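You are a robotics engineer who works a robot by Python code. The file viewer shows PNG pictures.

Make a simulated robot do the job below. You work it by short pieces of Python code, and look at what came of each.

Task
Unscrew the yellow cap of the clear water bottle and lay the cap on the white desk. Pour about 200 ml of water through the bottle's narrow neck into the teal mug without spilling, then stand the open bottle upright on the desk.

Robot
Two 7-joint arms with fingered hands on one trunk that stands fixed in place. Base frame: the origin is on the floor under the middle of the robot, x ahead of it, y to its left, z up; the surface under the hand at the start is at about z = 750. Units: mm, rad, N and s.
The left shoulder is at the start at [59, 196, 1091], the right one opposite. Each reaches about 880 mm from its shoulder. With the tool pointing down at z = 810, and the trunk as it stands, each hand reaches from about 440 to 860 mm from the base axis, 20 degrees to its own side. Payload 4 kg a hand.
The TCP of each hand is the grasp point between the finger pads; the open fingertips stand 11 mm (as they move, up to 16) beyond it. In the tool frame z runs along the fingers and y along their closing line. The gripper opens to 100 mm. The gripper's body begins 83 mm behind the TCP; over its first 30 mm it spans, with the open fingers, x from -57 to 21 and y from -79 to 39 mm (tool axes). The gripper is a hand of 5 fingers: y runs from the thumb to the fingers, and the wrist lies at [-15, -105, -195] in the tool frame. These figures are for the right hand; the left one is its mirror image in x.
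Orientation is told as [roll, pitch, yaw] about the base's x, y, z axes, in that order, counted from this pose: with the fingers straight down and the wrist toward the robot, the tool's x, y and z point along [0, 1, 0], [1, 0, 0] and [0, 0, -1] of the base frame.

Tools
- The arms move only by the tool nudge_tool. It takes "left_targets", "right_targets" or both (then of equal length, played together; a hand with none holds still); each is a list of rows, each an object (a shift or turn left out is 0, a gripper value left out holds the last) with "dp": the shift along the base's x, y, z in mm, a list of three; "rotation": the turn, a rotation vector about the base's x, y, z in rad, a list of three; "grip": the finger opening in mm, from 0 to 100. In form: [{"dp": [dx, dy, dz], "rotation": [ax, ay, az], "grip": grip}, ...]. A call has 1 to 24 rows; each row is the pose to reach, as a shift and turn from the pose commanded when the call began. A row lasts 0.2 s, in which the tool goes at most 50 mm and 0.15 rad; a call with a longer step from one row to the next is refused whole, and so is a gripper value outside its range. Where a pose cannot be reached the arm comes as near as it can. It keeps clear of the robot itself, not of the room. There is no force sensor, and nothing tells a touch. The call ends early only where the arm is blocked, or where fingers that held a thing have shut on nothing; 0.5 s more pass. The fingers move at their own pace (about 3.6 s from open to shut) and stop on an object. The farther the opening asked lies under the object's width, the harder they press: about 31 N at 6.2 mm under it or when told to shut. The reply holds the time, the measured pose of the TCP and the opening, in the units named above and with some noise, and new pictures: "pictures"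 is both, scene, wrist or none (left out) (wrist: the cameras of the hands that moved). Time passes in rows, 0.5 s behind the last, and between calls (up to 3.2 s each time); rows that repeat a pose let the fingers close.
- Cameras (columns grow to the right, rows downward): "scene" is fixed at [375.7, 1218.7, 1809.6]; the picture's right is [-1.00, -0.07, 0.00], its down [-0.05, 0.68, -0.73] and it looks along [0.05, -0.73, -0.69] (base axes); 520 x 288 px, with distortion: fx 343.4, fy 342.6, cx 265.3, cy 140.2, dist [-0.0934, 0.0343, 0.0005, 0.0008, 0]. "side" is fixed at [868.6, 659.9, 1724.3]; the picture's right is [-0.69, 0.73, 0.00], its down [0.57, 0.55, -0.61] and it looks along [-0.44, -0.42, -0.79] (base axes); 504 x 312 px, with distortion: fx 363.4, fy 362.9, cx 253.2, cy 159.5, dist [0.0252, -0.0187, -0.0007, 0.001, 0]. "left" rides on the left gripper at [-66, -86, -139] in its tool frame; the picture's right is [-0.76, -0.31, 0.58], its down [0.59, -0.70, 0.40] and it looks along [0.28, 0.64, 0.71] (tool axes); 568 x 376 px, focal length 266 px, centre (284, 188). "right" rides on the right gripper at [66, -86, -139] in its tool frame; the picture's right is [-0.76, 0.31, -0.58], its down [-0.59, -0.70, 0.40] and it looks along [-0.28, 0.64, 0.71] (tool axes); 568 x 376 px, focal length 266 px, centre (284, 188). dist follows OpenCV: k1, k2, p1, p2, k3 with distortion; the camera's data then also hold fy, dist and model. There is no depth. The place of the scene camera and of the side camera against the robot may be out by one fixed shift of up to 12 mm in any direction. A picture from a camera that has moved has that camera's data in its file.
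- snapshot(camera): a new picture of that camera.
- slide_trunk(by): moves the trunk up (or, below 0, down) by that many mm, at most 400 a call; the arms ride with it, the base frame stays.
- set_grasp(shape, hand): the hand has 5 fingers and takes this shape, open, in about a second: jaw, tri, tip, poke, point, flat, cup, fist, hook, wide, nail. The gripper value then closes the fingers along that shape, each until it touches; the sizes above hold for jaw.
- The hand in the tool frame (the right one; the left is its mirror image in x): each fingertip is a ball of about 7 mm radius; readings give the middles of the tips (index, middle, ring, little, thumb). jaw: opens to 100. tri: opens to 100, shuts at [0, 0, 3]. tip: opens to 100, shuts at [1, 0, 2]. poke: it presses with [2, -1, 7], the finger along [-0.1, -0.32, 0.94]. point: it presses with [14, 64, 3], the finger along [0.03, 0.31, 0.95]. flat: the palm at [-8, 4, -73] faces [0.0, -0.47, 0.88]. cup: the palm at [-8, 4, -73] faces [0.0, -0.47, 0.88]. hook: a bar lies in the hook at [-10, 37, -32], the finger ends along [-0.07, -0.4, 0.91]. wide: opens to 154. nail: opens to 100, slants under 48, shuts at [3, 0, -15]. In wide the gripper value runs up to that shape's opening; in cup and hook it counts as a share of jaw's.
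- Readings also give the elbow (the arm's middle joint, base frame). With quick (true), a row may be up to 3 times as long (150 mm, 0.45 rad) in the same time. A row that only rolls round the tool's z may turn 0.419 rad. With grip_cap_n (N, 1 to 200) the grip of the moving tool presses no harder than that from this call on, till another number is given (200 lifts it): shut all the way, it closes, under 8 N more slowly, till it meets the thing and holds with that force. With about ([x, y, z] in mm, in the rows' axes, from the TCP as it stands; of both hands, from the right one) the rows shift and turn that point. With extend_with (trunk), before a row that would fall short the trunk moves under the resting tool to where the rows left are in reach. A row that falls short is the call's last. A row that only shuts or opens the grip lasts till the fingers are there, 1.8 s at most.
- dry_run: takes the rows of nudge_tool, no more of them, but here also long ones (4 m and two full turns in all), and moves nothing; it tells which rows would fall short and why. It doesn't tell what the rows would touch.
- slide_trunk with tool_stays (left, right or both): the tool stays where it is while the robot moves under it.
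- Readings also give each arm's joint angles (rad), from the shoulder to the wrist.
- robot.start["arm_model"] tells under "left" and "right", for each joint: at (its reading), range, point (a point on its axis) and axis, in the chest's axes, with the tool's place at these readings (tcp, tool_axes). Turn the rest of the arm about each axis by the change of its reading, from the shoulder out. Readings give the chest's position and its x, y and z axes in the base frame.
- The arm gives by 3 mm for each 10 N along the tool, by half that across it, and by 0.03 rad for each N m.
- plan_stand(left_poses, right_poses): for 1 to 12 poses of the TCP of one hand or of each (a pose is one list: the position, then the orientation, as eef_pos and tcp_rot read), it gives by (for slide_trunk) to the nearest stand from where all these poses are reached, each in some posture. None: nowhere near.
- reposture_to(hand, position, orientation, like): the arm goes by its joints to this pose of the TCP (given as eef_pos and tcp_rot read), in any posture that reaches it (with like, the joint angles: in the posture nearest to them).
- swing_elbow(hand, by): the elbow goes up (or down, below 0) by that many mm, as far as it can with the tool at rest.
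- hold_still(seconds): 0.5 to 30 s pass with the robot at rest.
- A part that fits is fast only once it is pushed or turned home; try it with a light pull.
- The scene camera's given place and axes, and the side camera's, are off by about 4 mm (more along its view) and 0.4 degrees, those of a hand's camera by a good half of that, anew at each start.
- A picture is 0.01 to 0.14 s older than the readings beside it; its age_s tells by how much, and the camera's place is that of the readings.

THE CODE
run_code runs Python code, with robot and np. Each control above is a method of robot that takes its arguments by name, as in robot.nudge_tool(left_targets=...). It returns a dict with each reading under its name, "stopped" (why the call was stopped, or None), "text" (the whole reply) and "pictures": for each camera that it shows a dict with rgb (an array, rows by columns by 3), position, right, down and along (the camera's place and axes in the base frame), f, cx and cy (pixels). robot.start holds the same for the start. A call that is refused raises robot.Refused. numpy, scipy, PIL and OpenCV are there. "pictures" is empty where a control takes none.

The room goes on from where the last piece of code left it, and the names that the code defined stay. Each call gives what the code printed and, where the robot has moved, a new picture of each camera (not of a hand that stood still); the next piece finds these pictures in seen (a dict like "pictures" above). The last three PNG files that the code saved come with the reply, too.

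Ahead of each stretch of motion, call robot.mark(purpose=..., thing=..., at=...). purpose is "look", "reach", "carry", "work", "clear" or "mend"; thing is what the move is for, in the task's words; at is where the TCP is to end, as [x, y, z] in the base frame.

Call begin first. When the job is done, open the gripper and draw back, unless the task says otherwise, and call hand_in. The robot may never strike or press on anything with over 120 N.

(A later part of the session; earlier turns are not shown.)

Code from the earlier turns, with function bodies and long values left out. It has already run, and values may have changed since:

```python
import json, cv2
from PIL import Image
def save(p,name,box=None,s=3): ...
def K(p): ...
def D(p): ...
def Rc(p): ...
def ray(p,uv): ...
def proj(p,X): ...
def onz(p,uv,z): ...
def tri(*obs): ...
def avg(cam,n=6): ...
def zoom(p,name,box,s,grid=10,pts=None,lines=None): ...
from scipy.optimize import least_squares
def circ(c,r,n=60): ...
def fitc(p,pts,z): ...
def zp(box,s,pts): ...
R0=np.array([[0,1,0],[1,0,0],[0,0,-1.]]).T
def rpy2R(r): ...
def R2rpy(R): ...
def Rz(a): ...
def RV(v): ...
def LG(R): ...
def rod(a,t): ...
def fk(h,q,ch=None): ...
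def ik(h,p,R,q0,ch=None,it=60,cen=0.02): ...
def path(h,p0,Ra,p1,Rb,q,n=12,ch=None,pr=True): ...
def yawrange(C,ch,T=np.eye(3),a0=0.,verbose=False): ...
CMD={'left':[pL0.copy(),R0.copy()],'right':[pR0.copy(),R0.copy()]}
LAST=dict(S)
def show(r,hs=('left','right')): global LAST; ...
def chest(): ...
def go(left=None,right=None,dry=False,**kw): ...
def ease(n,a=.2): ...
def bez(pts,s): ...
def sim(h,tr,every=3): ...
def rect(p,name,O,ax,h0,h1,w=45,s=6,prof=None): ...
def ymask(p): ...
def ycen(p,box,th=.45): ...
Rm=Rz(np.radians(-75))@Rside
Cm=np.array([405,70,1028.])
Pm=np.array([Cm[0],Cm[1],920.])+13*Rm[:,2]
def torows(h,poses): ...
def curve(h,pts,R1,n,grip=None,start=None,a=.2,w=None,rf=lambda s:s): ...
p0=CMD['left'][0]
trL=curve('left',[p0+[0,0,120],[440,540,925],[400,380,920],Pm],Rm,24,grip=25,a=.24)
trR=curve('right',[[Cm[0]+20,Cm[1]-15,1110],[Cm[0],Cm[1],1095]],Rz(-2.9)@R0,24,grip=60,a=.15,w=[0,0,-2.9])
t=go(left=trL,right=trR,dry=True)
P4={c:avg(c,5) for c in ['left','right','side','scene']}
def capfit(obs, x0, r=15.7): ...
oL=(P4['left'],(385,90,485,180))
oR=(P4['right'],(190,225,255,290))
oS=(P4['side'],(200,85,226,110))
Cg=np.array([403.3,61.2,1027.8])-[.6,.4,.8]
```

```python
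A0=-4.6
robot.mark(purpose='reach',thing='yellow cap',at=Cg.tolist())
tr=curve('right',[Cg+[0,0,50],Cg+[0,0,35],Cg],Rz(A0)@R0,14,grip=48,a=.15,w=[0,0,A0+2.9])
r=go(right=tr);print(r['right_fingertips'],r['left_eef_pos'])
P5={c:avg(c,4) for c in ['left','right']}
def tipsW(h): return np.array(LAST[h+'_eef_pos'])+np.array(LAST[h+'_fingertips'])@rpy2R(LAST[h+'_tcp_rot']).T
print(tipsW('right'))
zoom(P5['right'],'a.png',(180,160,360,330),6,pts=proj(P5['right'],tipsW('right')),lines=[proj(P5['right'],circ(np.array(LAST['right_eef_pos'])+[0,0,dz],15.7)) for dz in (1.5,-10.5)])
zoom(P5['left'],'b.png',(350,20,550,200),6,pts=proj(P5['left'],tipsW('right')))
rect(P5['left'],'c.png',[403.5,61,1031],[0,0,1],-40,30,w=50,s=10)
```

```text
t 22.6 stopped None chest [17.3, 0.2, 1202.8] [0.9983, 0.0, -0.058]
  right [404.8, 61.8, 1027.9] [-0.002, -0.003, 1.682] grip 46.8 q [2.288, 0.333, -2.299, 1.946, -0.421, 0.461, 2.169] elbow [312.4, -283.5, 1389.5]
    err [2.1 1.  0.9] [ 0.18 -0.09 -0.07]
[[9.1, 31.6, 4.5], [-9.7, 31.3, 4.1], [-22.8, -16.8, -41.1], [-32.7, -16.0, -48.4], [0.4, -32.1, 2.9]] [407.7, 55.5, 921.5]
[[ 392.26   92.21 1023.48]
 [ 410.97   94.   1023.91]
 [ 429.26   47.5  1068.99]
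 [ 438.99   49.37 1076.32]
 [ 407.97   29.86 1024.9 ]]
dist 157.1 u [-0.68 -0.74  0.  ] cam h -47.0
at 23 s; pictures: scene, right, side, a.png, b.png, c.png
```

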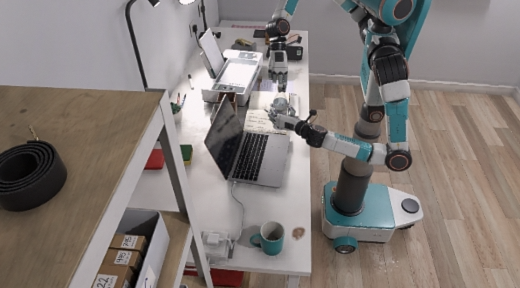

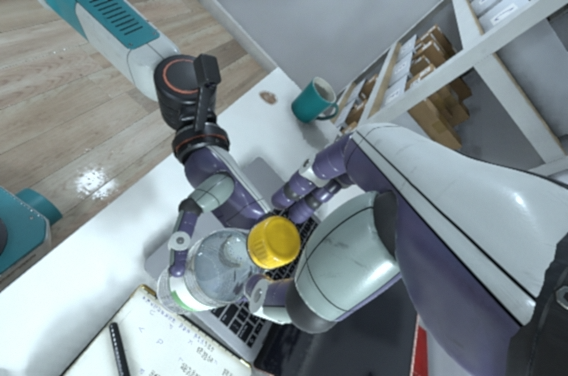

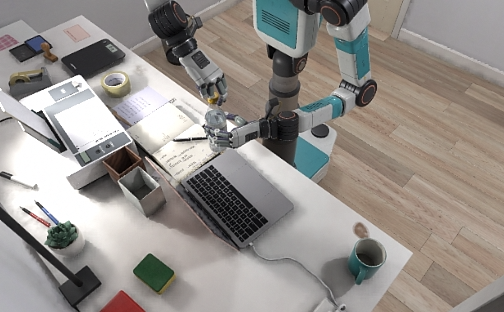

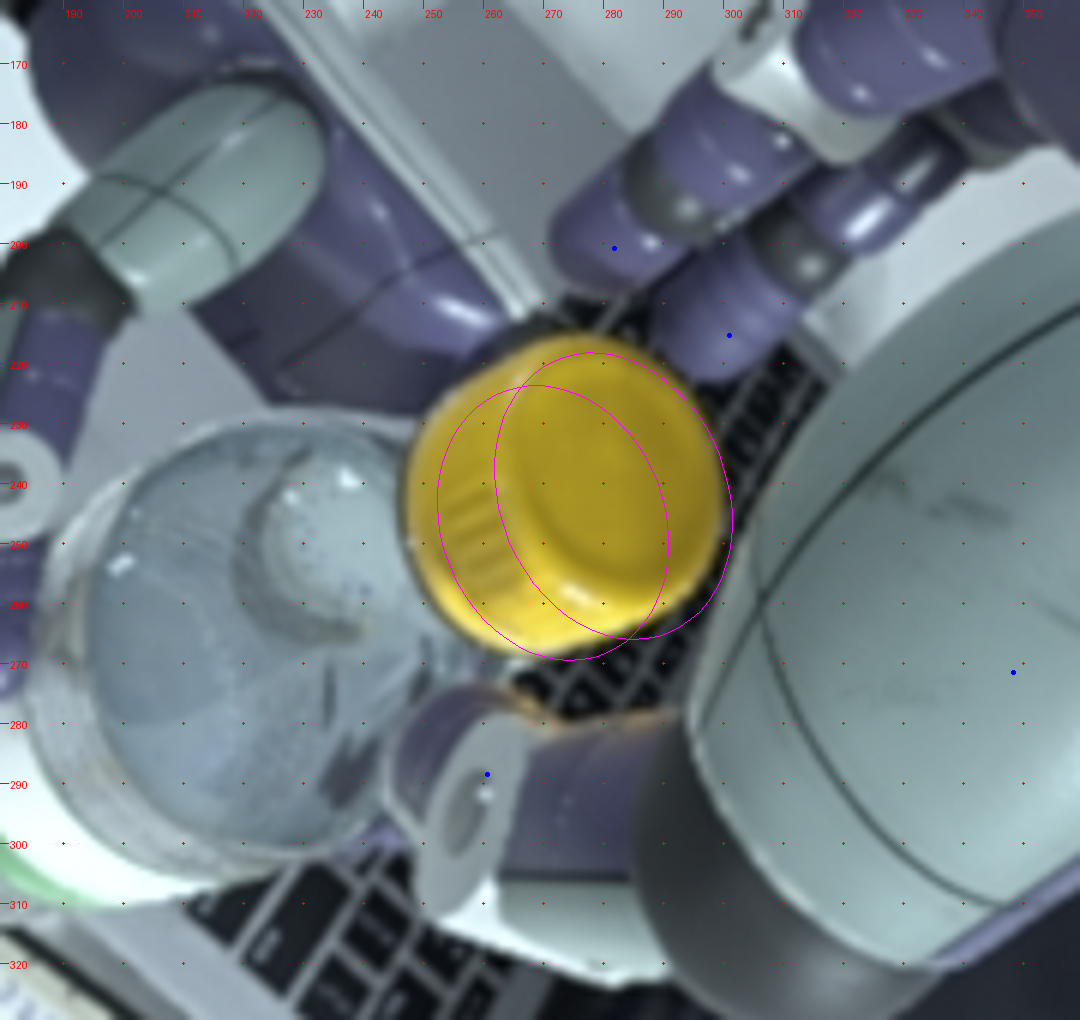

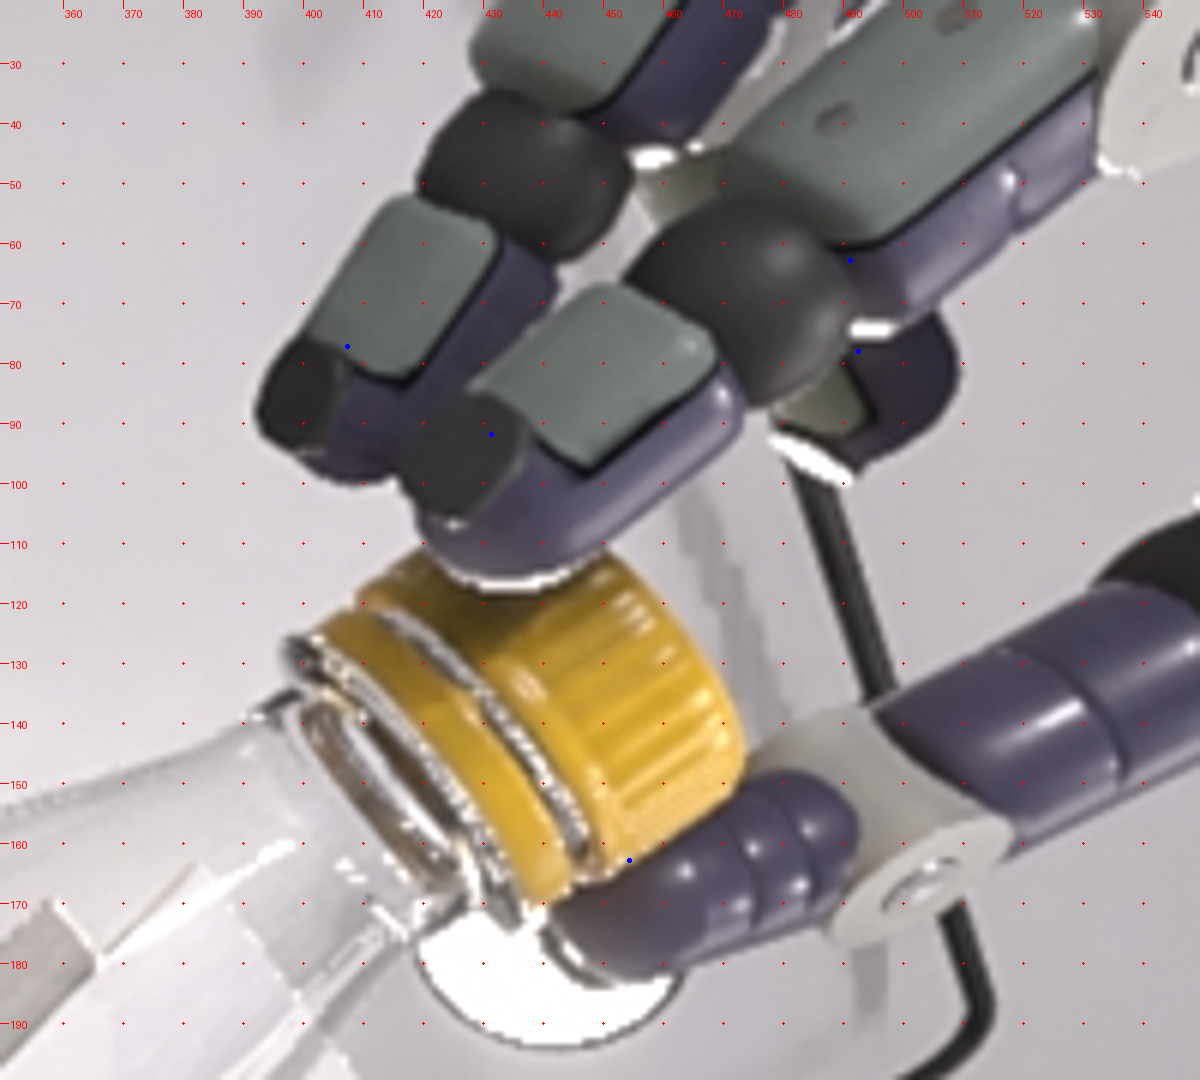

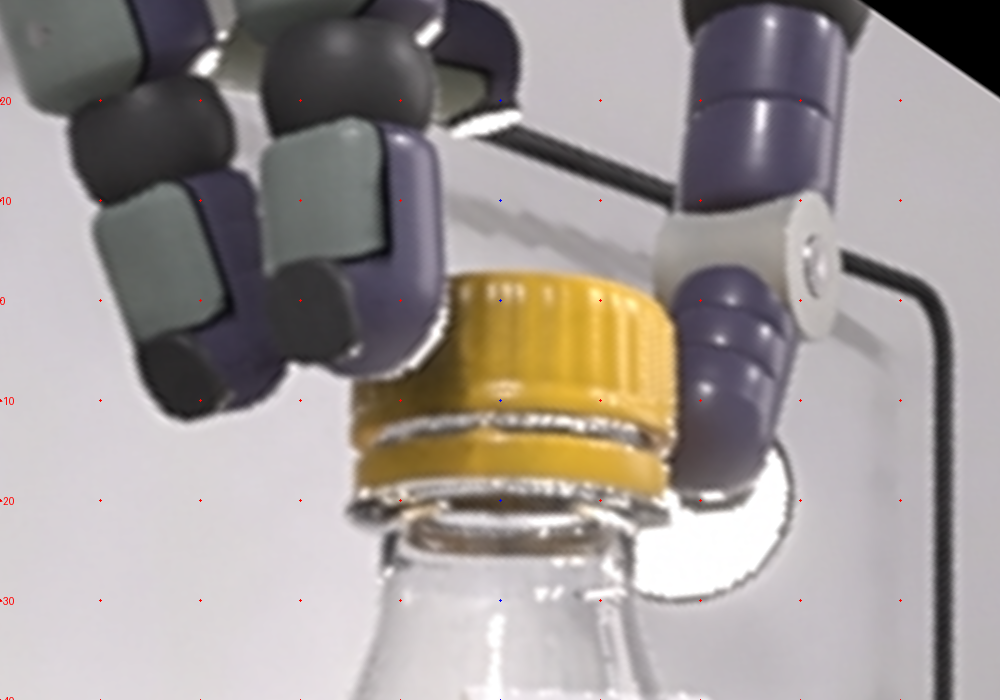

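```python
p0,Ra=CMD['right']
r=go(right=[(p0+[-.3,.7,1.5],Ra,42),(p0+[-.3,.7,1.5],Ra,14)]);print(r['right_fingertips'],r['left_eef_pos'],r['left_tcp_rot'])
def look():
    P={c:avg(c,3) for c in ['left','right']}
    zoom(P['right'],'a.png',(180,160,360,330),5,pts=proj(P['right'],tipsW('right')),lines=[proj(P['right'],circ(np.array(LAST['right_eef_pos'])+[0,0,dz],15.7)) for dz in (1.5,-10.5)])
    rect(P['left'],'c.png',[403.5,61,1031],[0,0,1],-100,30,w=50,s=8)
    return P
P6=look()
```

```text
t 25.2 stopped None chest [17.4, 0.3, 1202.8] [0.9983, 0.0, -0.0581]
  right [404.1, 62.2, 1028.6] [-0.002, -0.003, 1.684] grip 21.7 q [2.29, 0.332, -2.297, 1.948, -0.419, 0.461, 2.171] elbow [311.8, -285.7, 1391.2]
    err [1.7 0.7 0.1] [ 0.18 -0.09  0.05]
[[10.2, 16.6, 4.1], [-8.4, 19.7, 4.4], [-23.3, -18.8, -54.8], [-32.0, -16.5, -64.1], [1.1, -19.3, 2.0]] [408.0, 56.8, 921.6] [-1.57, 0.002, 0.264]
dist 156.7 u [-0.68 -0.73  0.  ] cam h -44.7
at 25 s; pictures: scene, right, side, a.png, c.png
```

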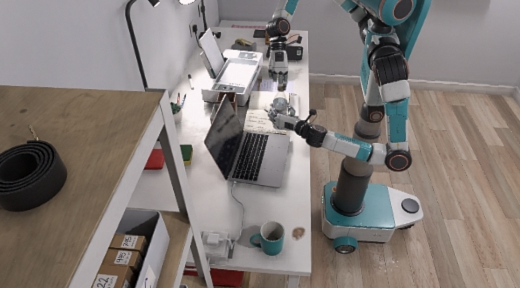

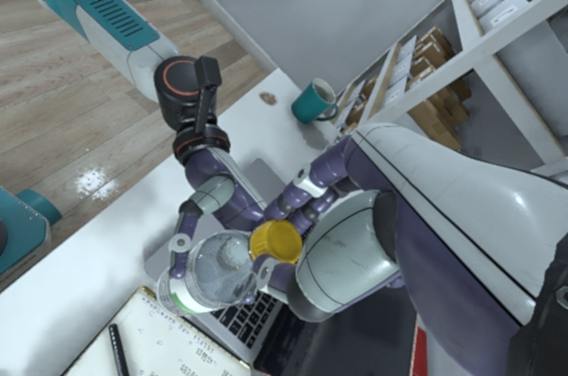

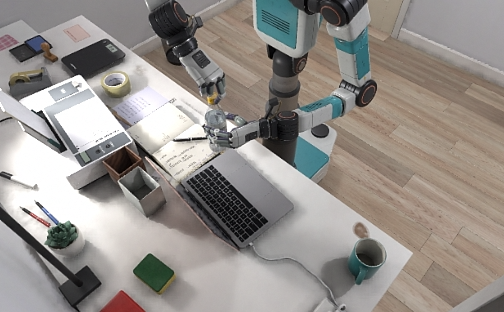

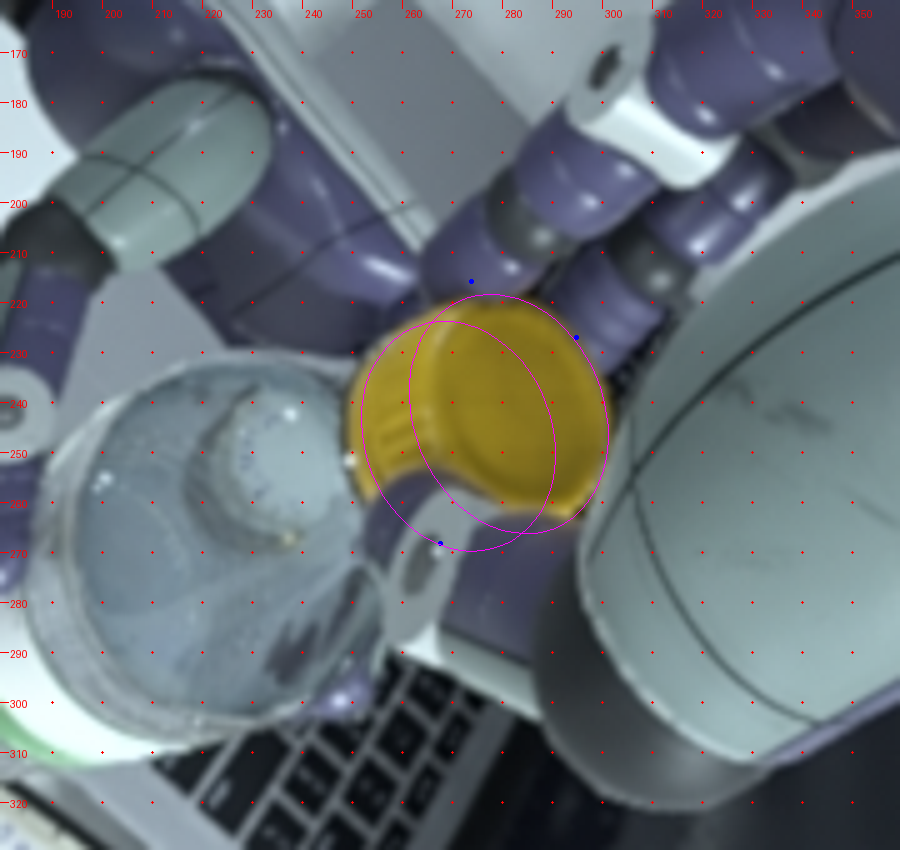

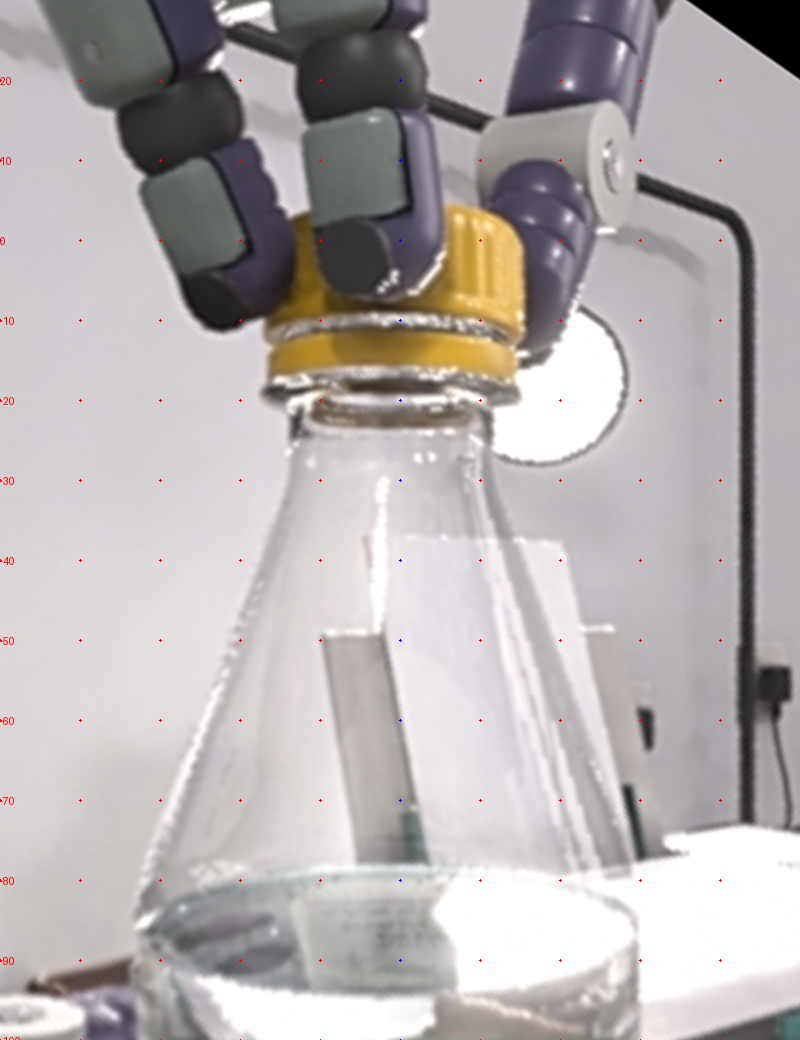

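```python
robot.mark(purpose='work',thing='yellow cap',at=CMD['right'][0].tolist())
def twist(da,n,rise,grip=13,off=(-.8,.3),shift=(0,0)):
    p0,Ra=CMD['right'];o=np.array([*off,0]);c=p0+Ra@o
    return [(c+np.array([*shift,rise])*s-Rz(da*s)@Ra@o,Rz(da*s)@Ra,grip) for s in ease(n,.1)]
r=go(right=twist(2.7,21,1.2,shift=(.5,0)));print(r['right_fingertips'],r['left_eef_pos'],r['left_tcp_rot'],r['left_fingertips'])
P7=look()
```

```text
t 28.4 stopped stopped in row 11 (right hand): the held thing left the tool; the commanded pose is now the measured one chest [17.4, 0.3, 1203.0] [0.9983, 0.0, -0.0581]
  right [402.0, 60.7, 1031.5] [-0.002, -0.009, 3.067] grip 16.2 q [1.965, 0.112, -1.974, 1.419, -0.553, 1.525, 1.148] elbow [366.7, -208.4, 1306.2]
    err [-2.52 -1.21  1.8 ] [ -0.2    0.53 -75.41]
time: 28.4
left_eef_pos: [409.4, 57.6, 919.4]
left_tcp_rot: [-1.575, 0.017, 0.265]
left_grip_width: 45.5
left_shape: jaw
left_fingertips: [[-5.0, 34.4, 3.8], [11.2, 31.8, 3.5], [27.5, 34.2, 0.5], [42.7, 37.0, -13.8], [1.3, -31.8, 2.8]]
left_joint angles: [-0.316, 0.216, -0.065, 2.147, 1.408, -0.52, 0.401]
left_elbow: [-56.5, 269.4, 881.1]
right_eef_pos: [402.0, 60.7, 1031.5]
right_tcp_rot: [-0.002, -0.009, 3.067]
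right_grip_width: 16.2
right_shape: tri
right_fingertips: [[9.2, 13.4, 3.4], [-8.2, 16.0, 5.2], [-22.7, -16.9, -41.9], [-32.8, -16.3, -48.6], [-0.6, -20.4, 3.8]]
right_joint angles: [1.965, 0.112, -1.974, 1.419, -0.553, 1.525, 1.148]
right_elbow: [366.7, -208.4, 1306.2]
right joints allow a turn about the tool's z of: [2.094, -4.538]
trunk travel left (down, up): [-401.0, 346.0]
chest position: [17.4, 0.3, 1203.0]
chest axes: [[0.9983, 0.0, -0.0581], [0.0, 1.0, -0.0001], [0.0581, 0.0001, 0.9983]]
stopped in row 11 (right hand): the held thing left the tool; the commanded pose is now the measured one
[[9.2, 13.4, 3.4], [-8.2, 16.0, 5.2], [-22.7, -16.9, -41.9], [-32.8, -16.3, -48.6], [-0.6, -20.4, 3.8]] [409.4, 57.6, 919.4] [-1.575, 0.017, 0.265] [[-5.0, 34.4, 3.8], [11.2, 31.8, 3.5], [27.5, 34.2, 0.5], [42.7, 37.0, -13.8], [1.3, -31.8, 2.8]]
dist 156.2 u [-0.69 -0.72  0.  ] cam h -46.1
at 28 s; pictures: scene, right, side, a.png, c.png
```

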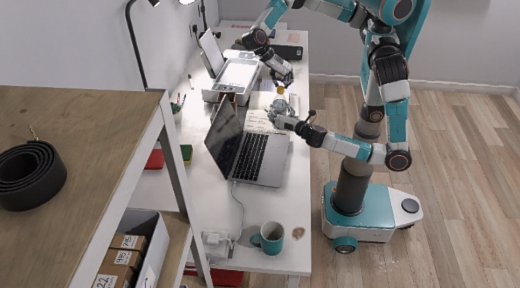

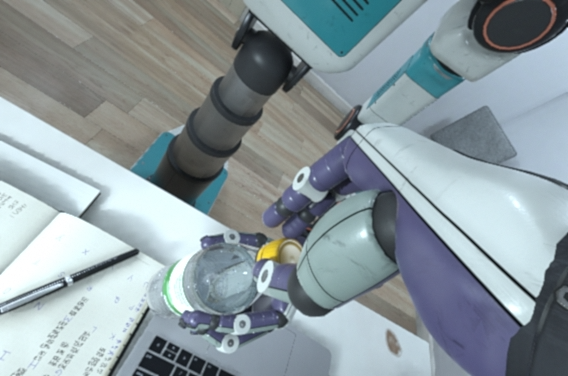

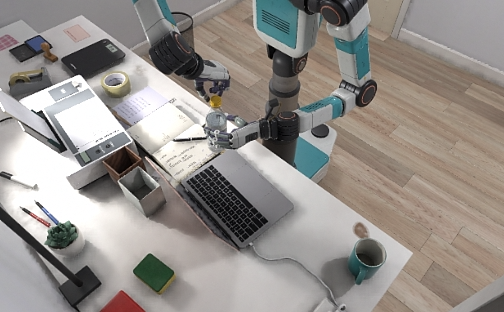

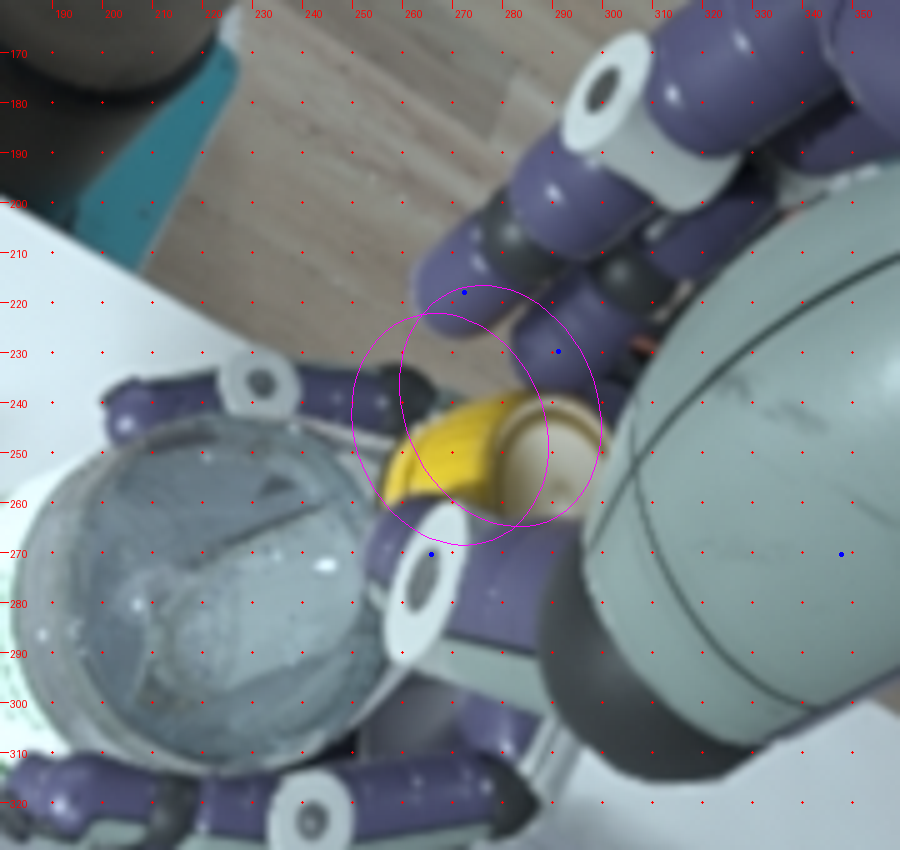

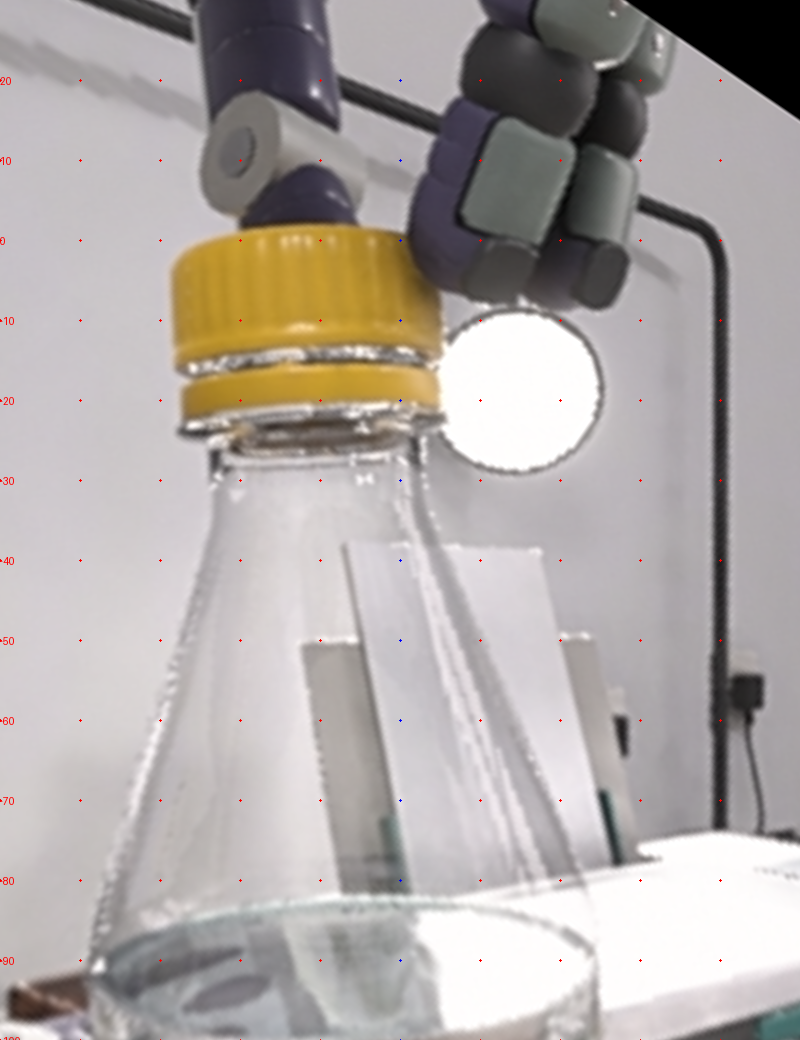

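```python
CMD['right']=[np.array(LAST['right_eef_pos']),rpy2R(LAST['right_tcp_rot'])]
P7={c:avg(c,6) for c in ['left','right','side','scene']}
def pair(ps,box,s,name):
    ims=[Image.fromarray(p['rgb']).crop(box).resize(((box[2]-box[0])*s,(box[3]-box[1])*s),Image.BICUBIC) for p in ps]
    Image.fromarray(np.hstack([np.array(i) for i in ims])).save(name)
pair([P6['left'],P7['left']],(130,60,500,376),2,'a.png')
pair([P6['left'],P7['left']],(220,150,380,320),5,'b.png')
a=rect(P6['left'],None,[403.5,61,1031],[0,0,1],-30,10,w=25,s=16);b=rect(P7['left'],None,[405,75,1028],[0,0,1],-30,10,w=25,s=16)
Image.fromarray(np.hstack([np.array(a),np.array(b)])).save('c.png')
```

```text
dist 156.7 u [-0.68 -0.73  0.  ] cam h -44.7
dist 147.9 u [-0.64 -0.77  0.  ] cam h -43.1
at 28 s; pictures: a.png, b.png, c.png
```

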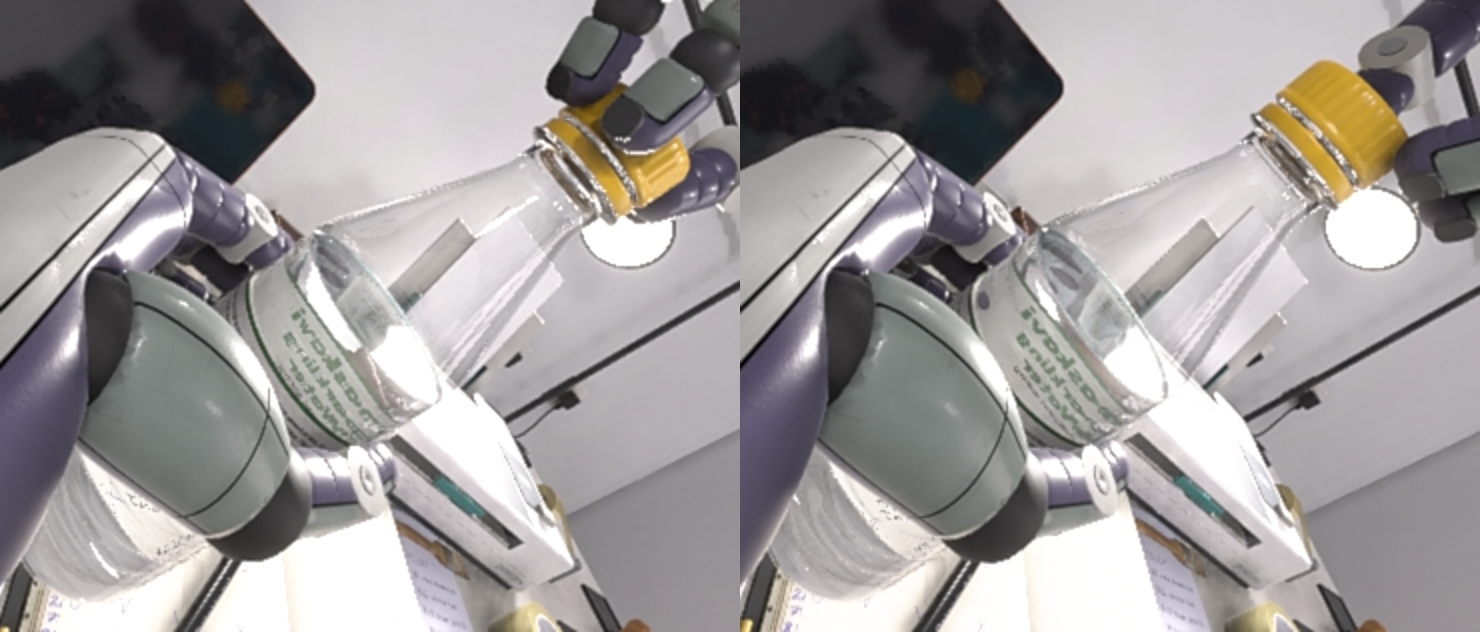

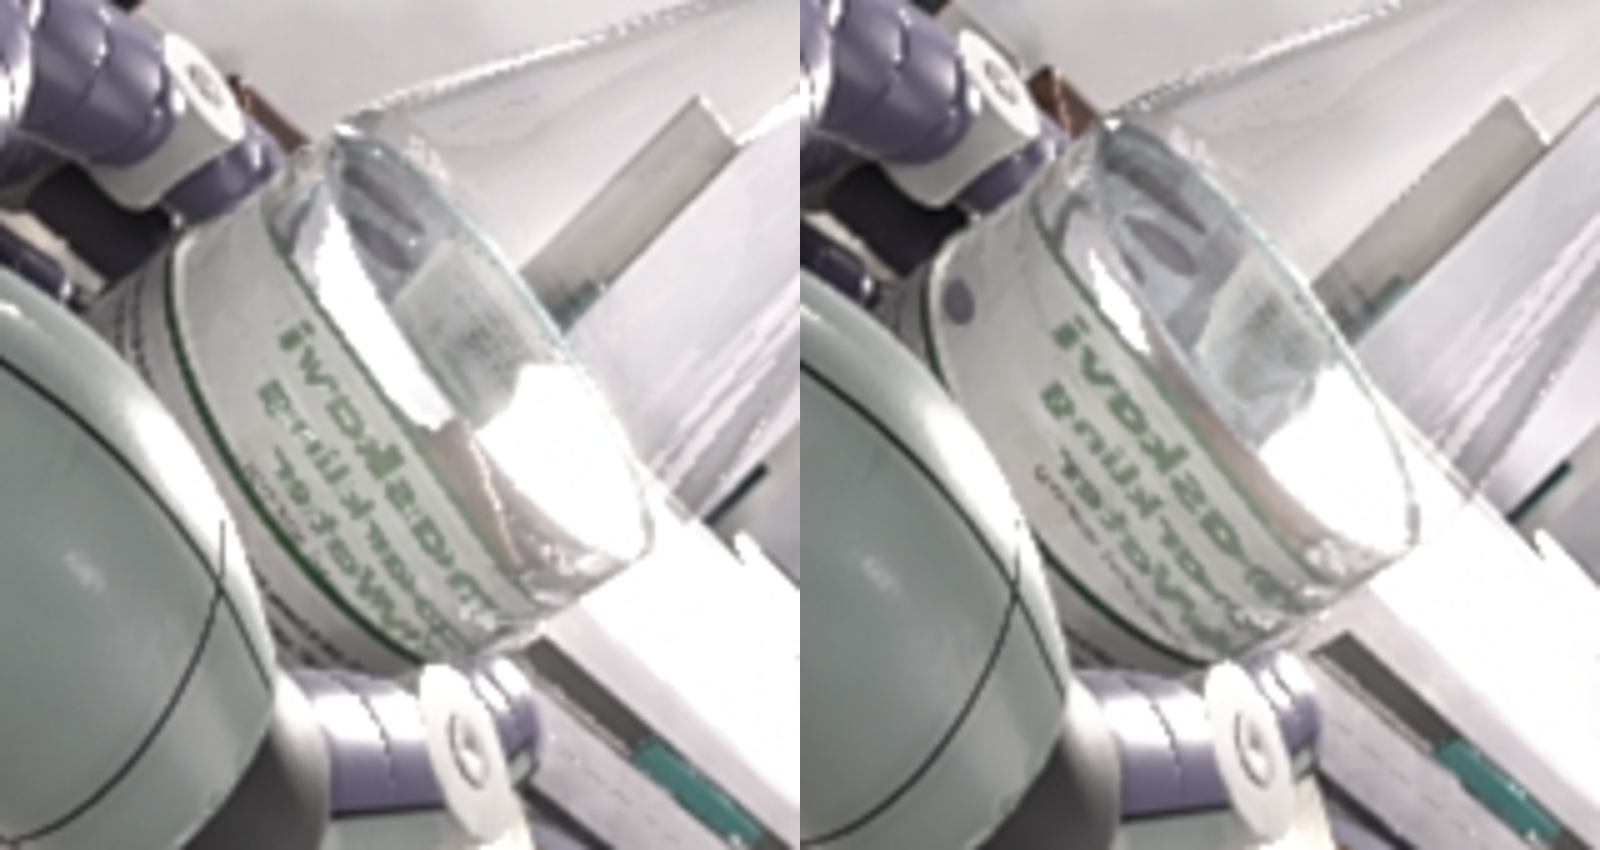

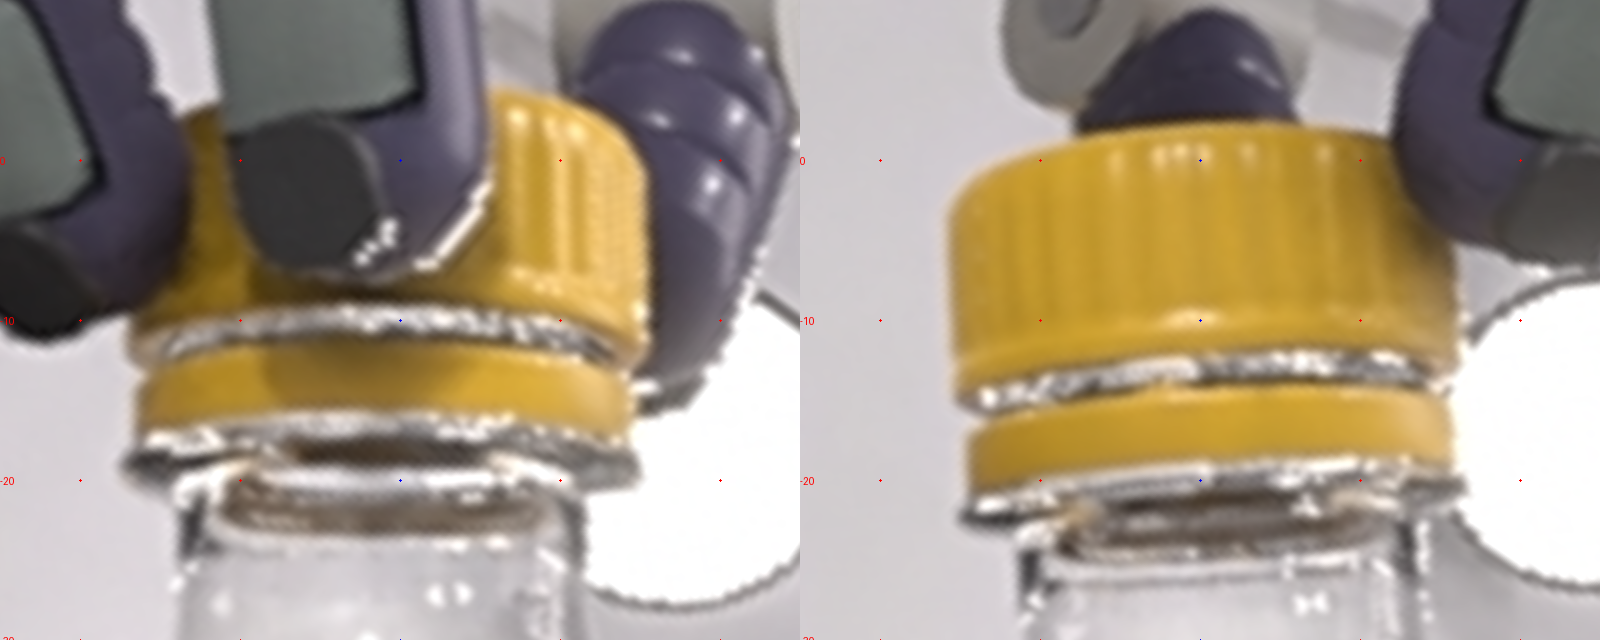

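```python
robot.mark(purpose='mend',thing='yellow cap',at=[405,72,1023])
p0,Ra=CMD['right']
r=go(right=[(p0,Ra,48)]);show(r,['left']);print(r['left_fingertips'])
P8={c:avg(c,5) for c in ['left','right','side','scene']}
zoom(P8['right'],'a.png',(130,160,360,350),5,pts=proj(P8['right'],tipsW('right')))
rect(P8['left'],'b.png',[403,72,1030],[0,0,1],-240,25,w=50,s=5)
a=rect(P8['side'],None,[403,72,1030],[0,0,1],-260,25,w=60,s=4);b=rect(P8['scene'],None,[403,72,1030],[0,0,1],-260,25,w=60,s=4)
c=rect(P4['side'],None,[403,72,1030],[0,0,1],-260,25,w=60,s=4)
Image.fromarray(np.hstack([np.array(a),np.array(c),np.array(b)])).save('c.png')
```

```text
t 29.7 stopped None chest [17.4, 0.3, 1203.0] [0.9983, 0.0, -0.0581]
  right [402.5, 61.1, 1031.3] [-0.002, -0.006, 3.065] grip 48.4 q [1.965, 0.112, -1.974, 1.419, -0.553, 1.522, 1.15] elbow [366.6, -205.7, 1303.3]
    err [ 0.5  0.4 -0.2] [-0.01 -0.17 -0.11]
t 29.7 stopped None chest [17.4, 0.3, 1203.0] [0.9983, 0.0, -0.0581]
  left [408.7, 57.6, 920.4] [-1.571, 0.013, 0.265] grip 45.3 q [-0.318, 0.215, -0.066, 2.149, 1.408, -0.518, 0.393] elbow [-56.9, 266.0, 877.8]
    err [0.34 0.16 0.4 ] [-0.21  0.72  0.18]
[[-6.7, 32.0, 3.5], [11.5, 31.8, 2.7], [27.6, 34.1, -1.0], [43.3, 40.1, -15.1], [4.4, -32.5, 3.0]]
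dist 149.2 u [-0.65 -0.76  0.  ] cam h -45.9
dist 749.9 u [-0.78  0.62  0.  ] cam h 694.3
dist 1147.0 u [-1.   -0.02  0.  ] cam h 779.6
dist 749.9 u [-0.78  0.62  0.  ] cam h 694.3
at 30 s; pictures: scene, right, side, a.png, b.png, c.png
```

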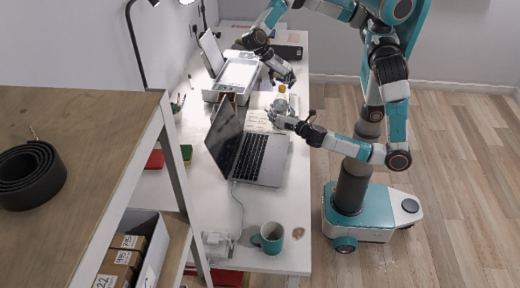

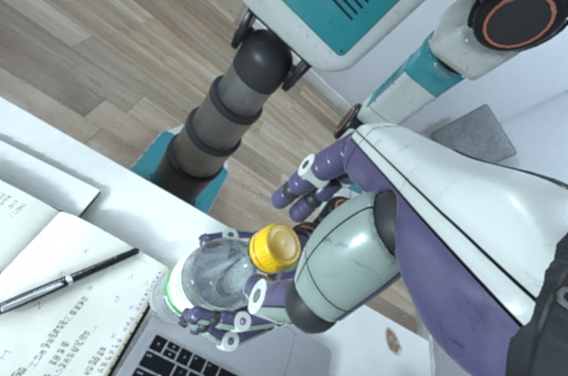

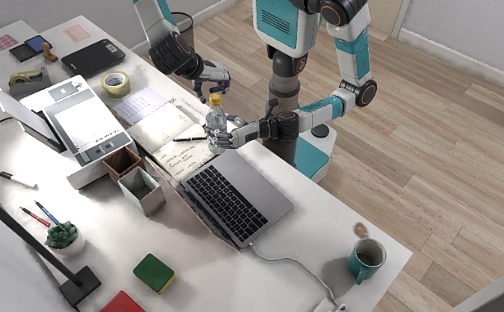

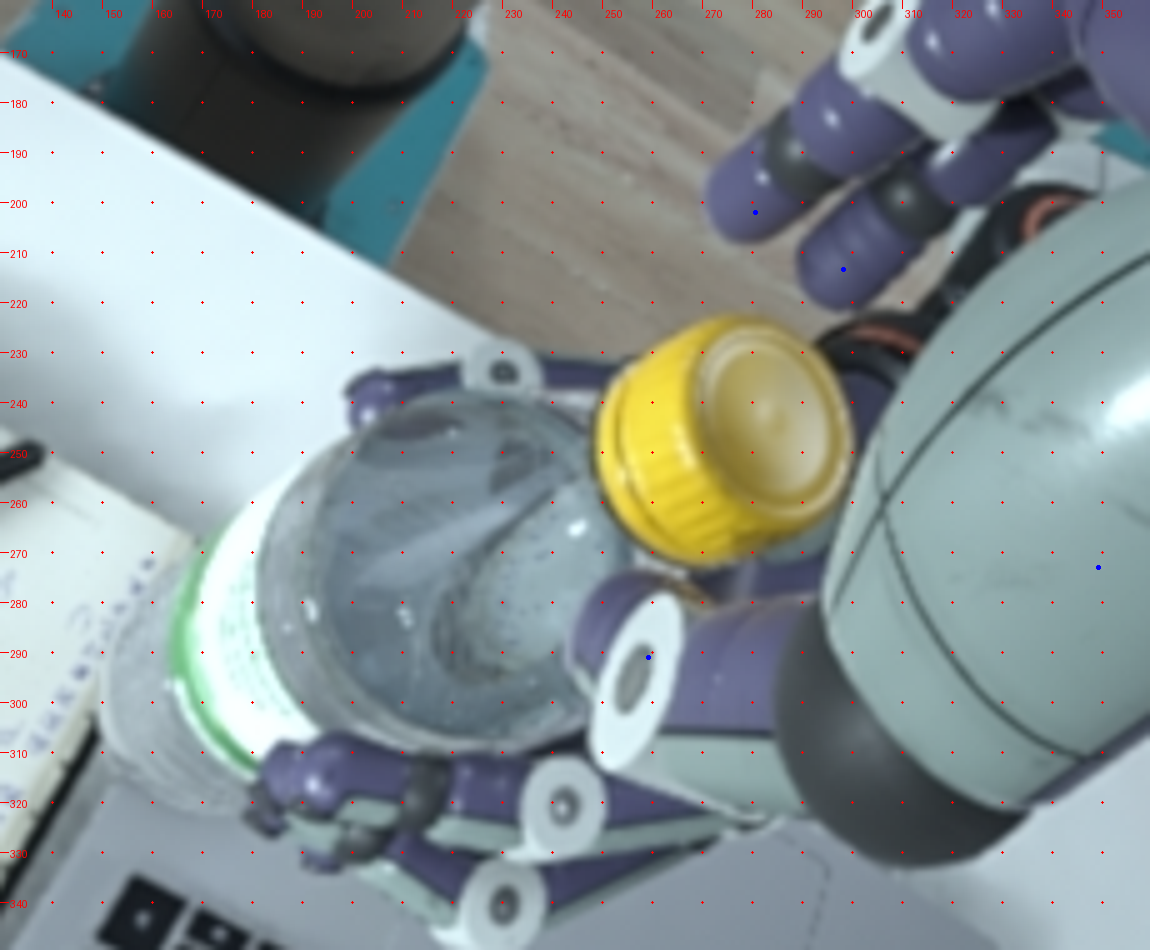

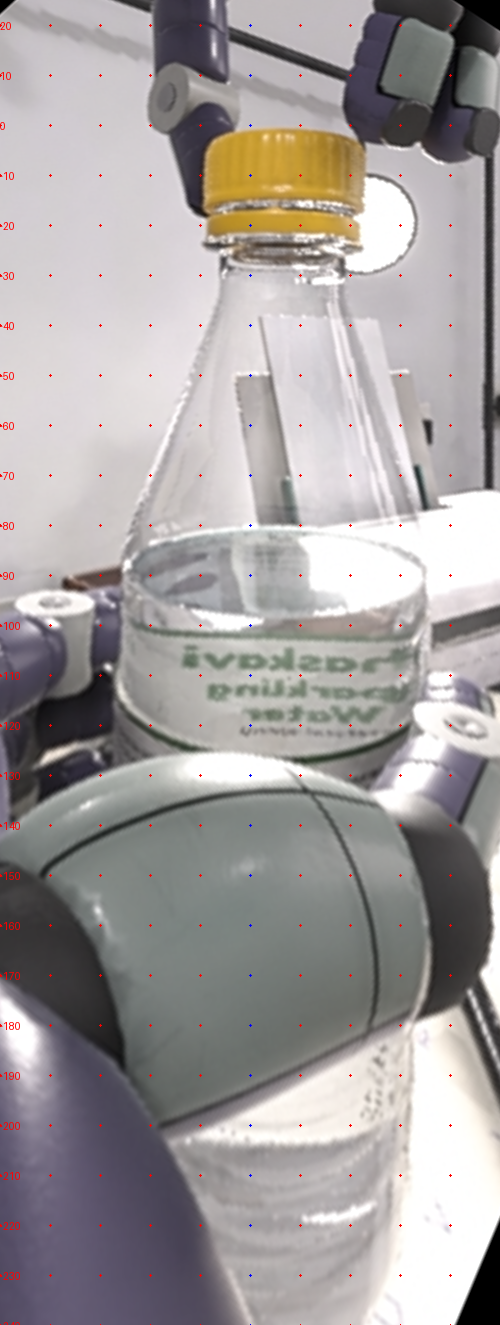

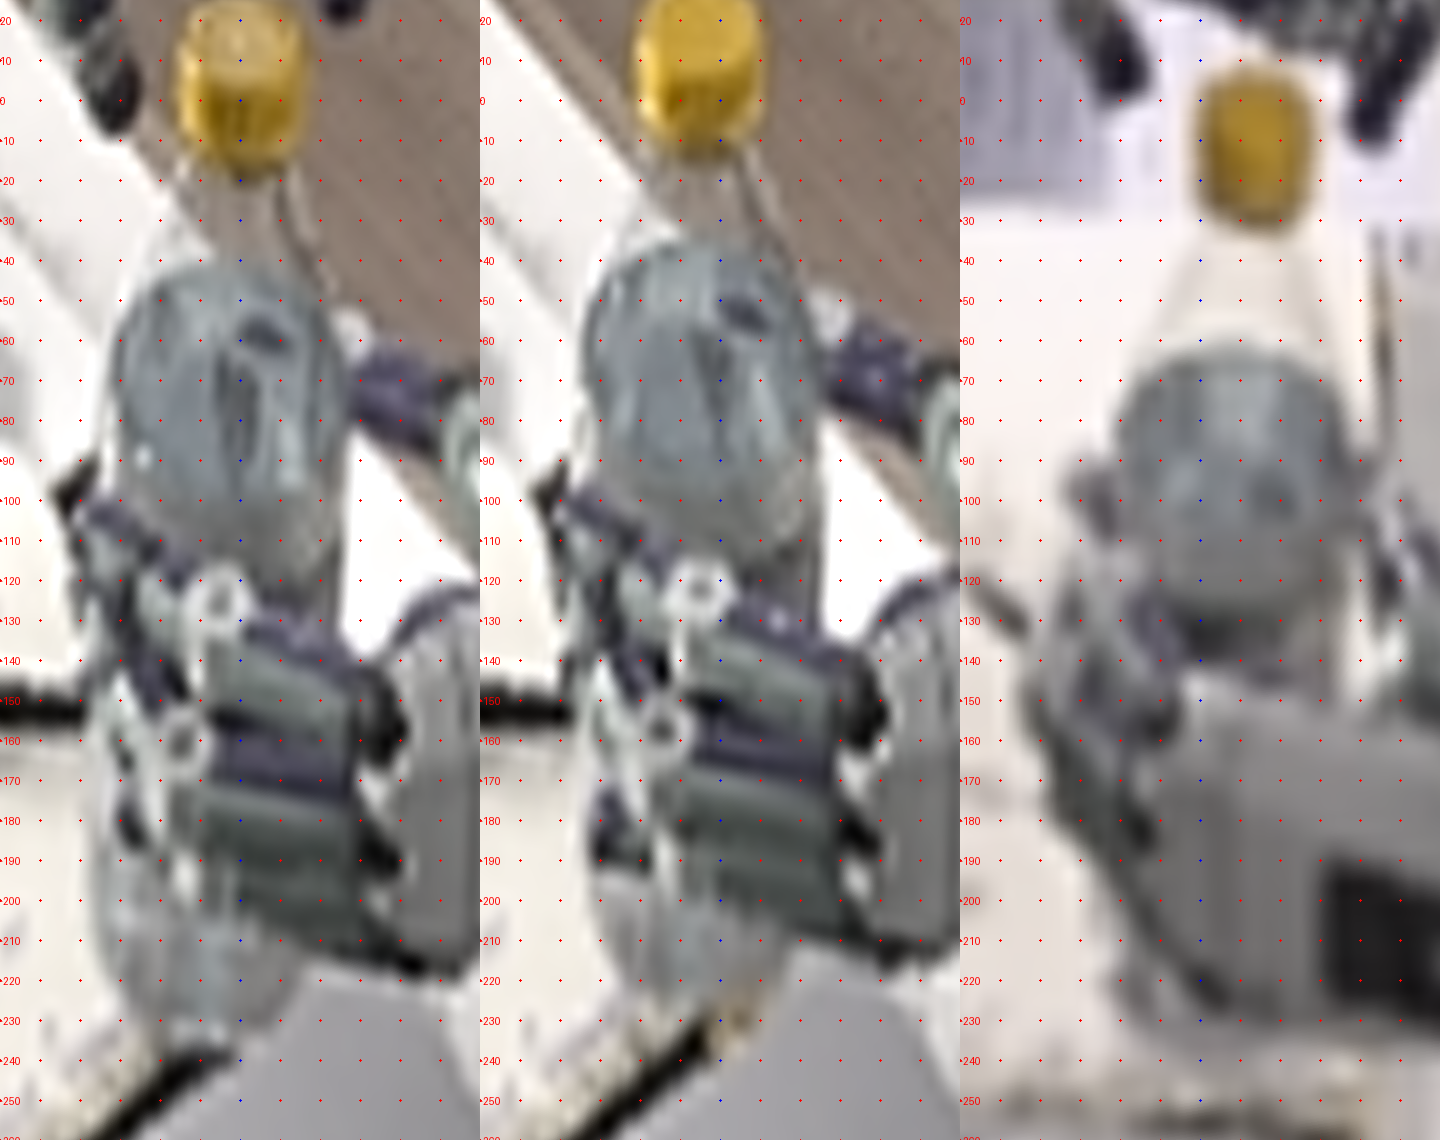

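```python
def capfit(obs,x0,r=15.7,ax=(0,0,1)):
    ang=np.linspace(0,2*np.pi,24,endpoint=False);dirs=np.c_[np.cos(ang),np.sin(ang)];sup=[]
    T=RV(np.cross([0,0,1],ax))
    for p,box in obs:
        s=4;im=cv2.resize(p['rgb'][box[1]:box[3],box[0]:box[2]],None,fx=s,fy=s,interpolation=cv2.INTER_CUBIC).astype(float)
        y=im[...,0]-im[...,2];th=55
        v,u=np.nonzero(y>th);Q=np.c_[(u+.5)/s-.5+box[0],(v+.5)/s-.5+box[1]];sup.append((Q@dirs.T).max(0))
    def f(x):
        X=x[:3]+np.vstack([circ([0,0,dz],rr+x[3]) for dz,rr in [(0,r-2.2),(-.7,r-.7),(-2.2,r),(-19.5,r)]])@T.T
        return np.concatenate([((proj(p,X)@dirs.T).max(0)-s)*np.linalg.norm(p['position']-x[:3])/p['f'] for (p,b),s in zip(obs,sup)]+[[x[3]*30]])
    o=least_squares(f,np.r_[x0,0]);return o.x,np.std(o.fun)
def lfix(p):
    p=dict(p);p['cx']+=2.;p['cy']+=5.5;return p
for fx in (lambda p:p,lfix):
    print(capfit([(fx(P4['left']),(385,90,485,180)),(P4['right'],(190,225,255,290))],np.array([405,68,1031.])))
    print(capfit([(fx(P8['left']),(375,85,490,190)),(P8['right'],(240,215,305,275))],np.array([405,68,1031.]),ax=(-.04,.01,1)))
wR=zp((130,160),5,[(480,392),(400,412),(345,470),(323,550),(335,640),(390,710),(480,738),(560,420),(610,470)])
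for z in (941,944,947):print(z,fitc(P8['right'],wR,z))
wR5=zp((180,160),6,[(280,428),(190,450),(120,520),(90,620),(110,740),(180,825),(280,848)])
print('before',fitc(P5['right'],wR5,948))
```

```text
(array([ 403.3 ,   61.12, 1031.33,   -0.03]), np.float64(0.697893645953634))
(array([ 399.57,   65.2 , 1027.27,   -0.03]), np.float64(0.5261473460757878))
(array([ 404.95,   62.  , 1032.51,   -0.04]), np.float64(0.9090738638929426))
(array([ 401.  ,   66.07, 1028.11,   -0.03]), np.float64(1.3995241607215452))
941 (array([401.85,  66.08,  30.01]), array([-0.13,  0.2 ,  0.09, -0.3 ,  0.21,  0.13, -0.22, -0.34,  0.36]))
944 (array([402.91,  65.03,  29.62]), array([-0.13,  0.2 ,  0.09, -0.3 ,  0.21,  0.13, -0.22, -0.34,  0.36]))
947 (array([403.97,  63.99,  29.22]), array([-0.13,  0.2 ,  0.09, -0.29,  0.2 ,  0.12, -0.22, -0.33,  0.36]))
before (array([403.86,  62.37,  29.81]), array([ 0.13,  0.09, -0.17, -0.35,  0.18,  0.6 , -0.48]))
at 30 s; pictures: none, as the robot has not moved
```

```python
ct=np.array([400.3,66.,1027.5])
pl,Rl=CMD['left'];T=RV([0,np.radians(2.1),0])
trL=curve('left',[ct+T@(pl-ct)],T@Rl,10)
Cg=ct+[0,0,-7.3]-[1.0,.4,0]
Rr=Rz(-4.45)@R0
trR=curve('right',[Cg+[0,0,7],Cg],Rr,10,grip=48,a=.1)
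robot.mark(purpose='mend',thing='yellow cap',at=Cg.tolist())
r=go(left=trL,right=trR)
P9=look()
print(capfit([(P9['left'],(375,85,490,190)),(P9['right'],(240,205,310,275))],np.array([405,68,1031.])))
print(capfit([(P9['right'],(240,205,310,275))],np.array([405,68,1031.])))
```

```text
t 32.2 stopped None chest [17.3, 0.3, 1203.0] [0.9983, 0.0, -0.058]
  left [405.2, 57.1, 920.2] [-1.558, 0.047, 0.262] grip 46.0 q [-0.33, 0.215, -0.061, 2.175, 1.332, -0.538, 0.487] elbow [-60.6, 267.2, 879.3]
    err [ 0.78 -0.34  0.42] [ 0.01  0.69 -0.01]
  right [399.8, 65.4, 1021.4] [-0.003, 0.004, 1.828] grip 48.4 q [2.203, 0.337, -2.227, 1.894, -0.476, 0.572, 2.087] elbow [324.2, -288.9, 1369.2]
    err [ 0.5 -0.2  1.2] [-0.18 -0.22 -0.3 ]
dist 157.4 u [-0.68 -0.73  0.  ] cam h -40.9
(array([ 404.57,   64.56, 1028.93,   -0.08]), np.float64(2.437487907351499))
(array([ 407.19,   70.63, 1022.56,   -0.  ]), np.float64(1.0048803916625397))
at 32 s; pictures: scene, right, left, side, a.png, c.png
```

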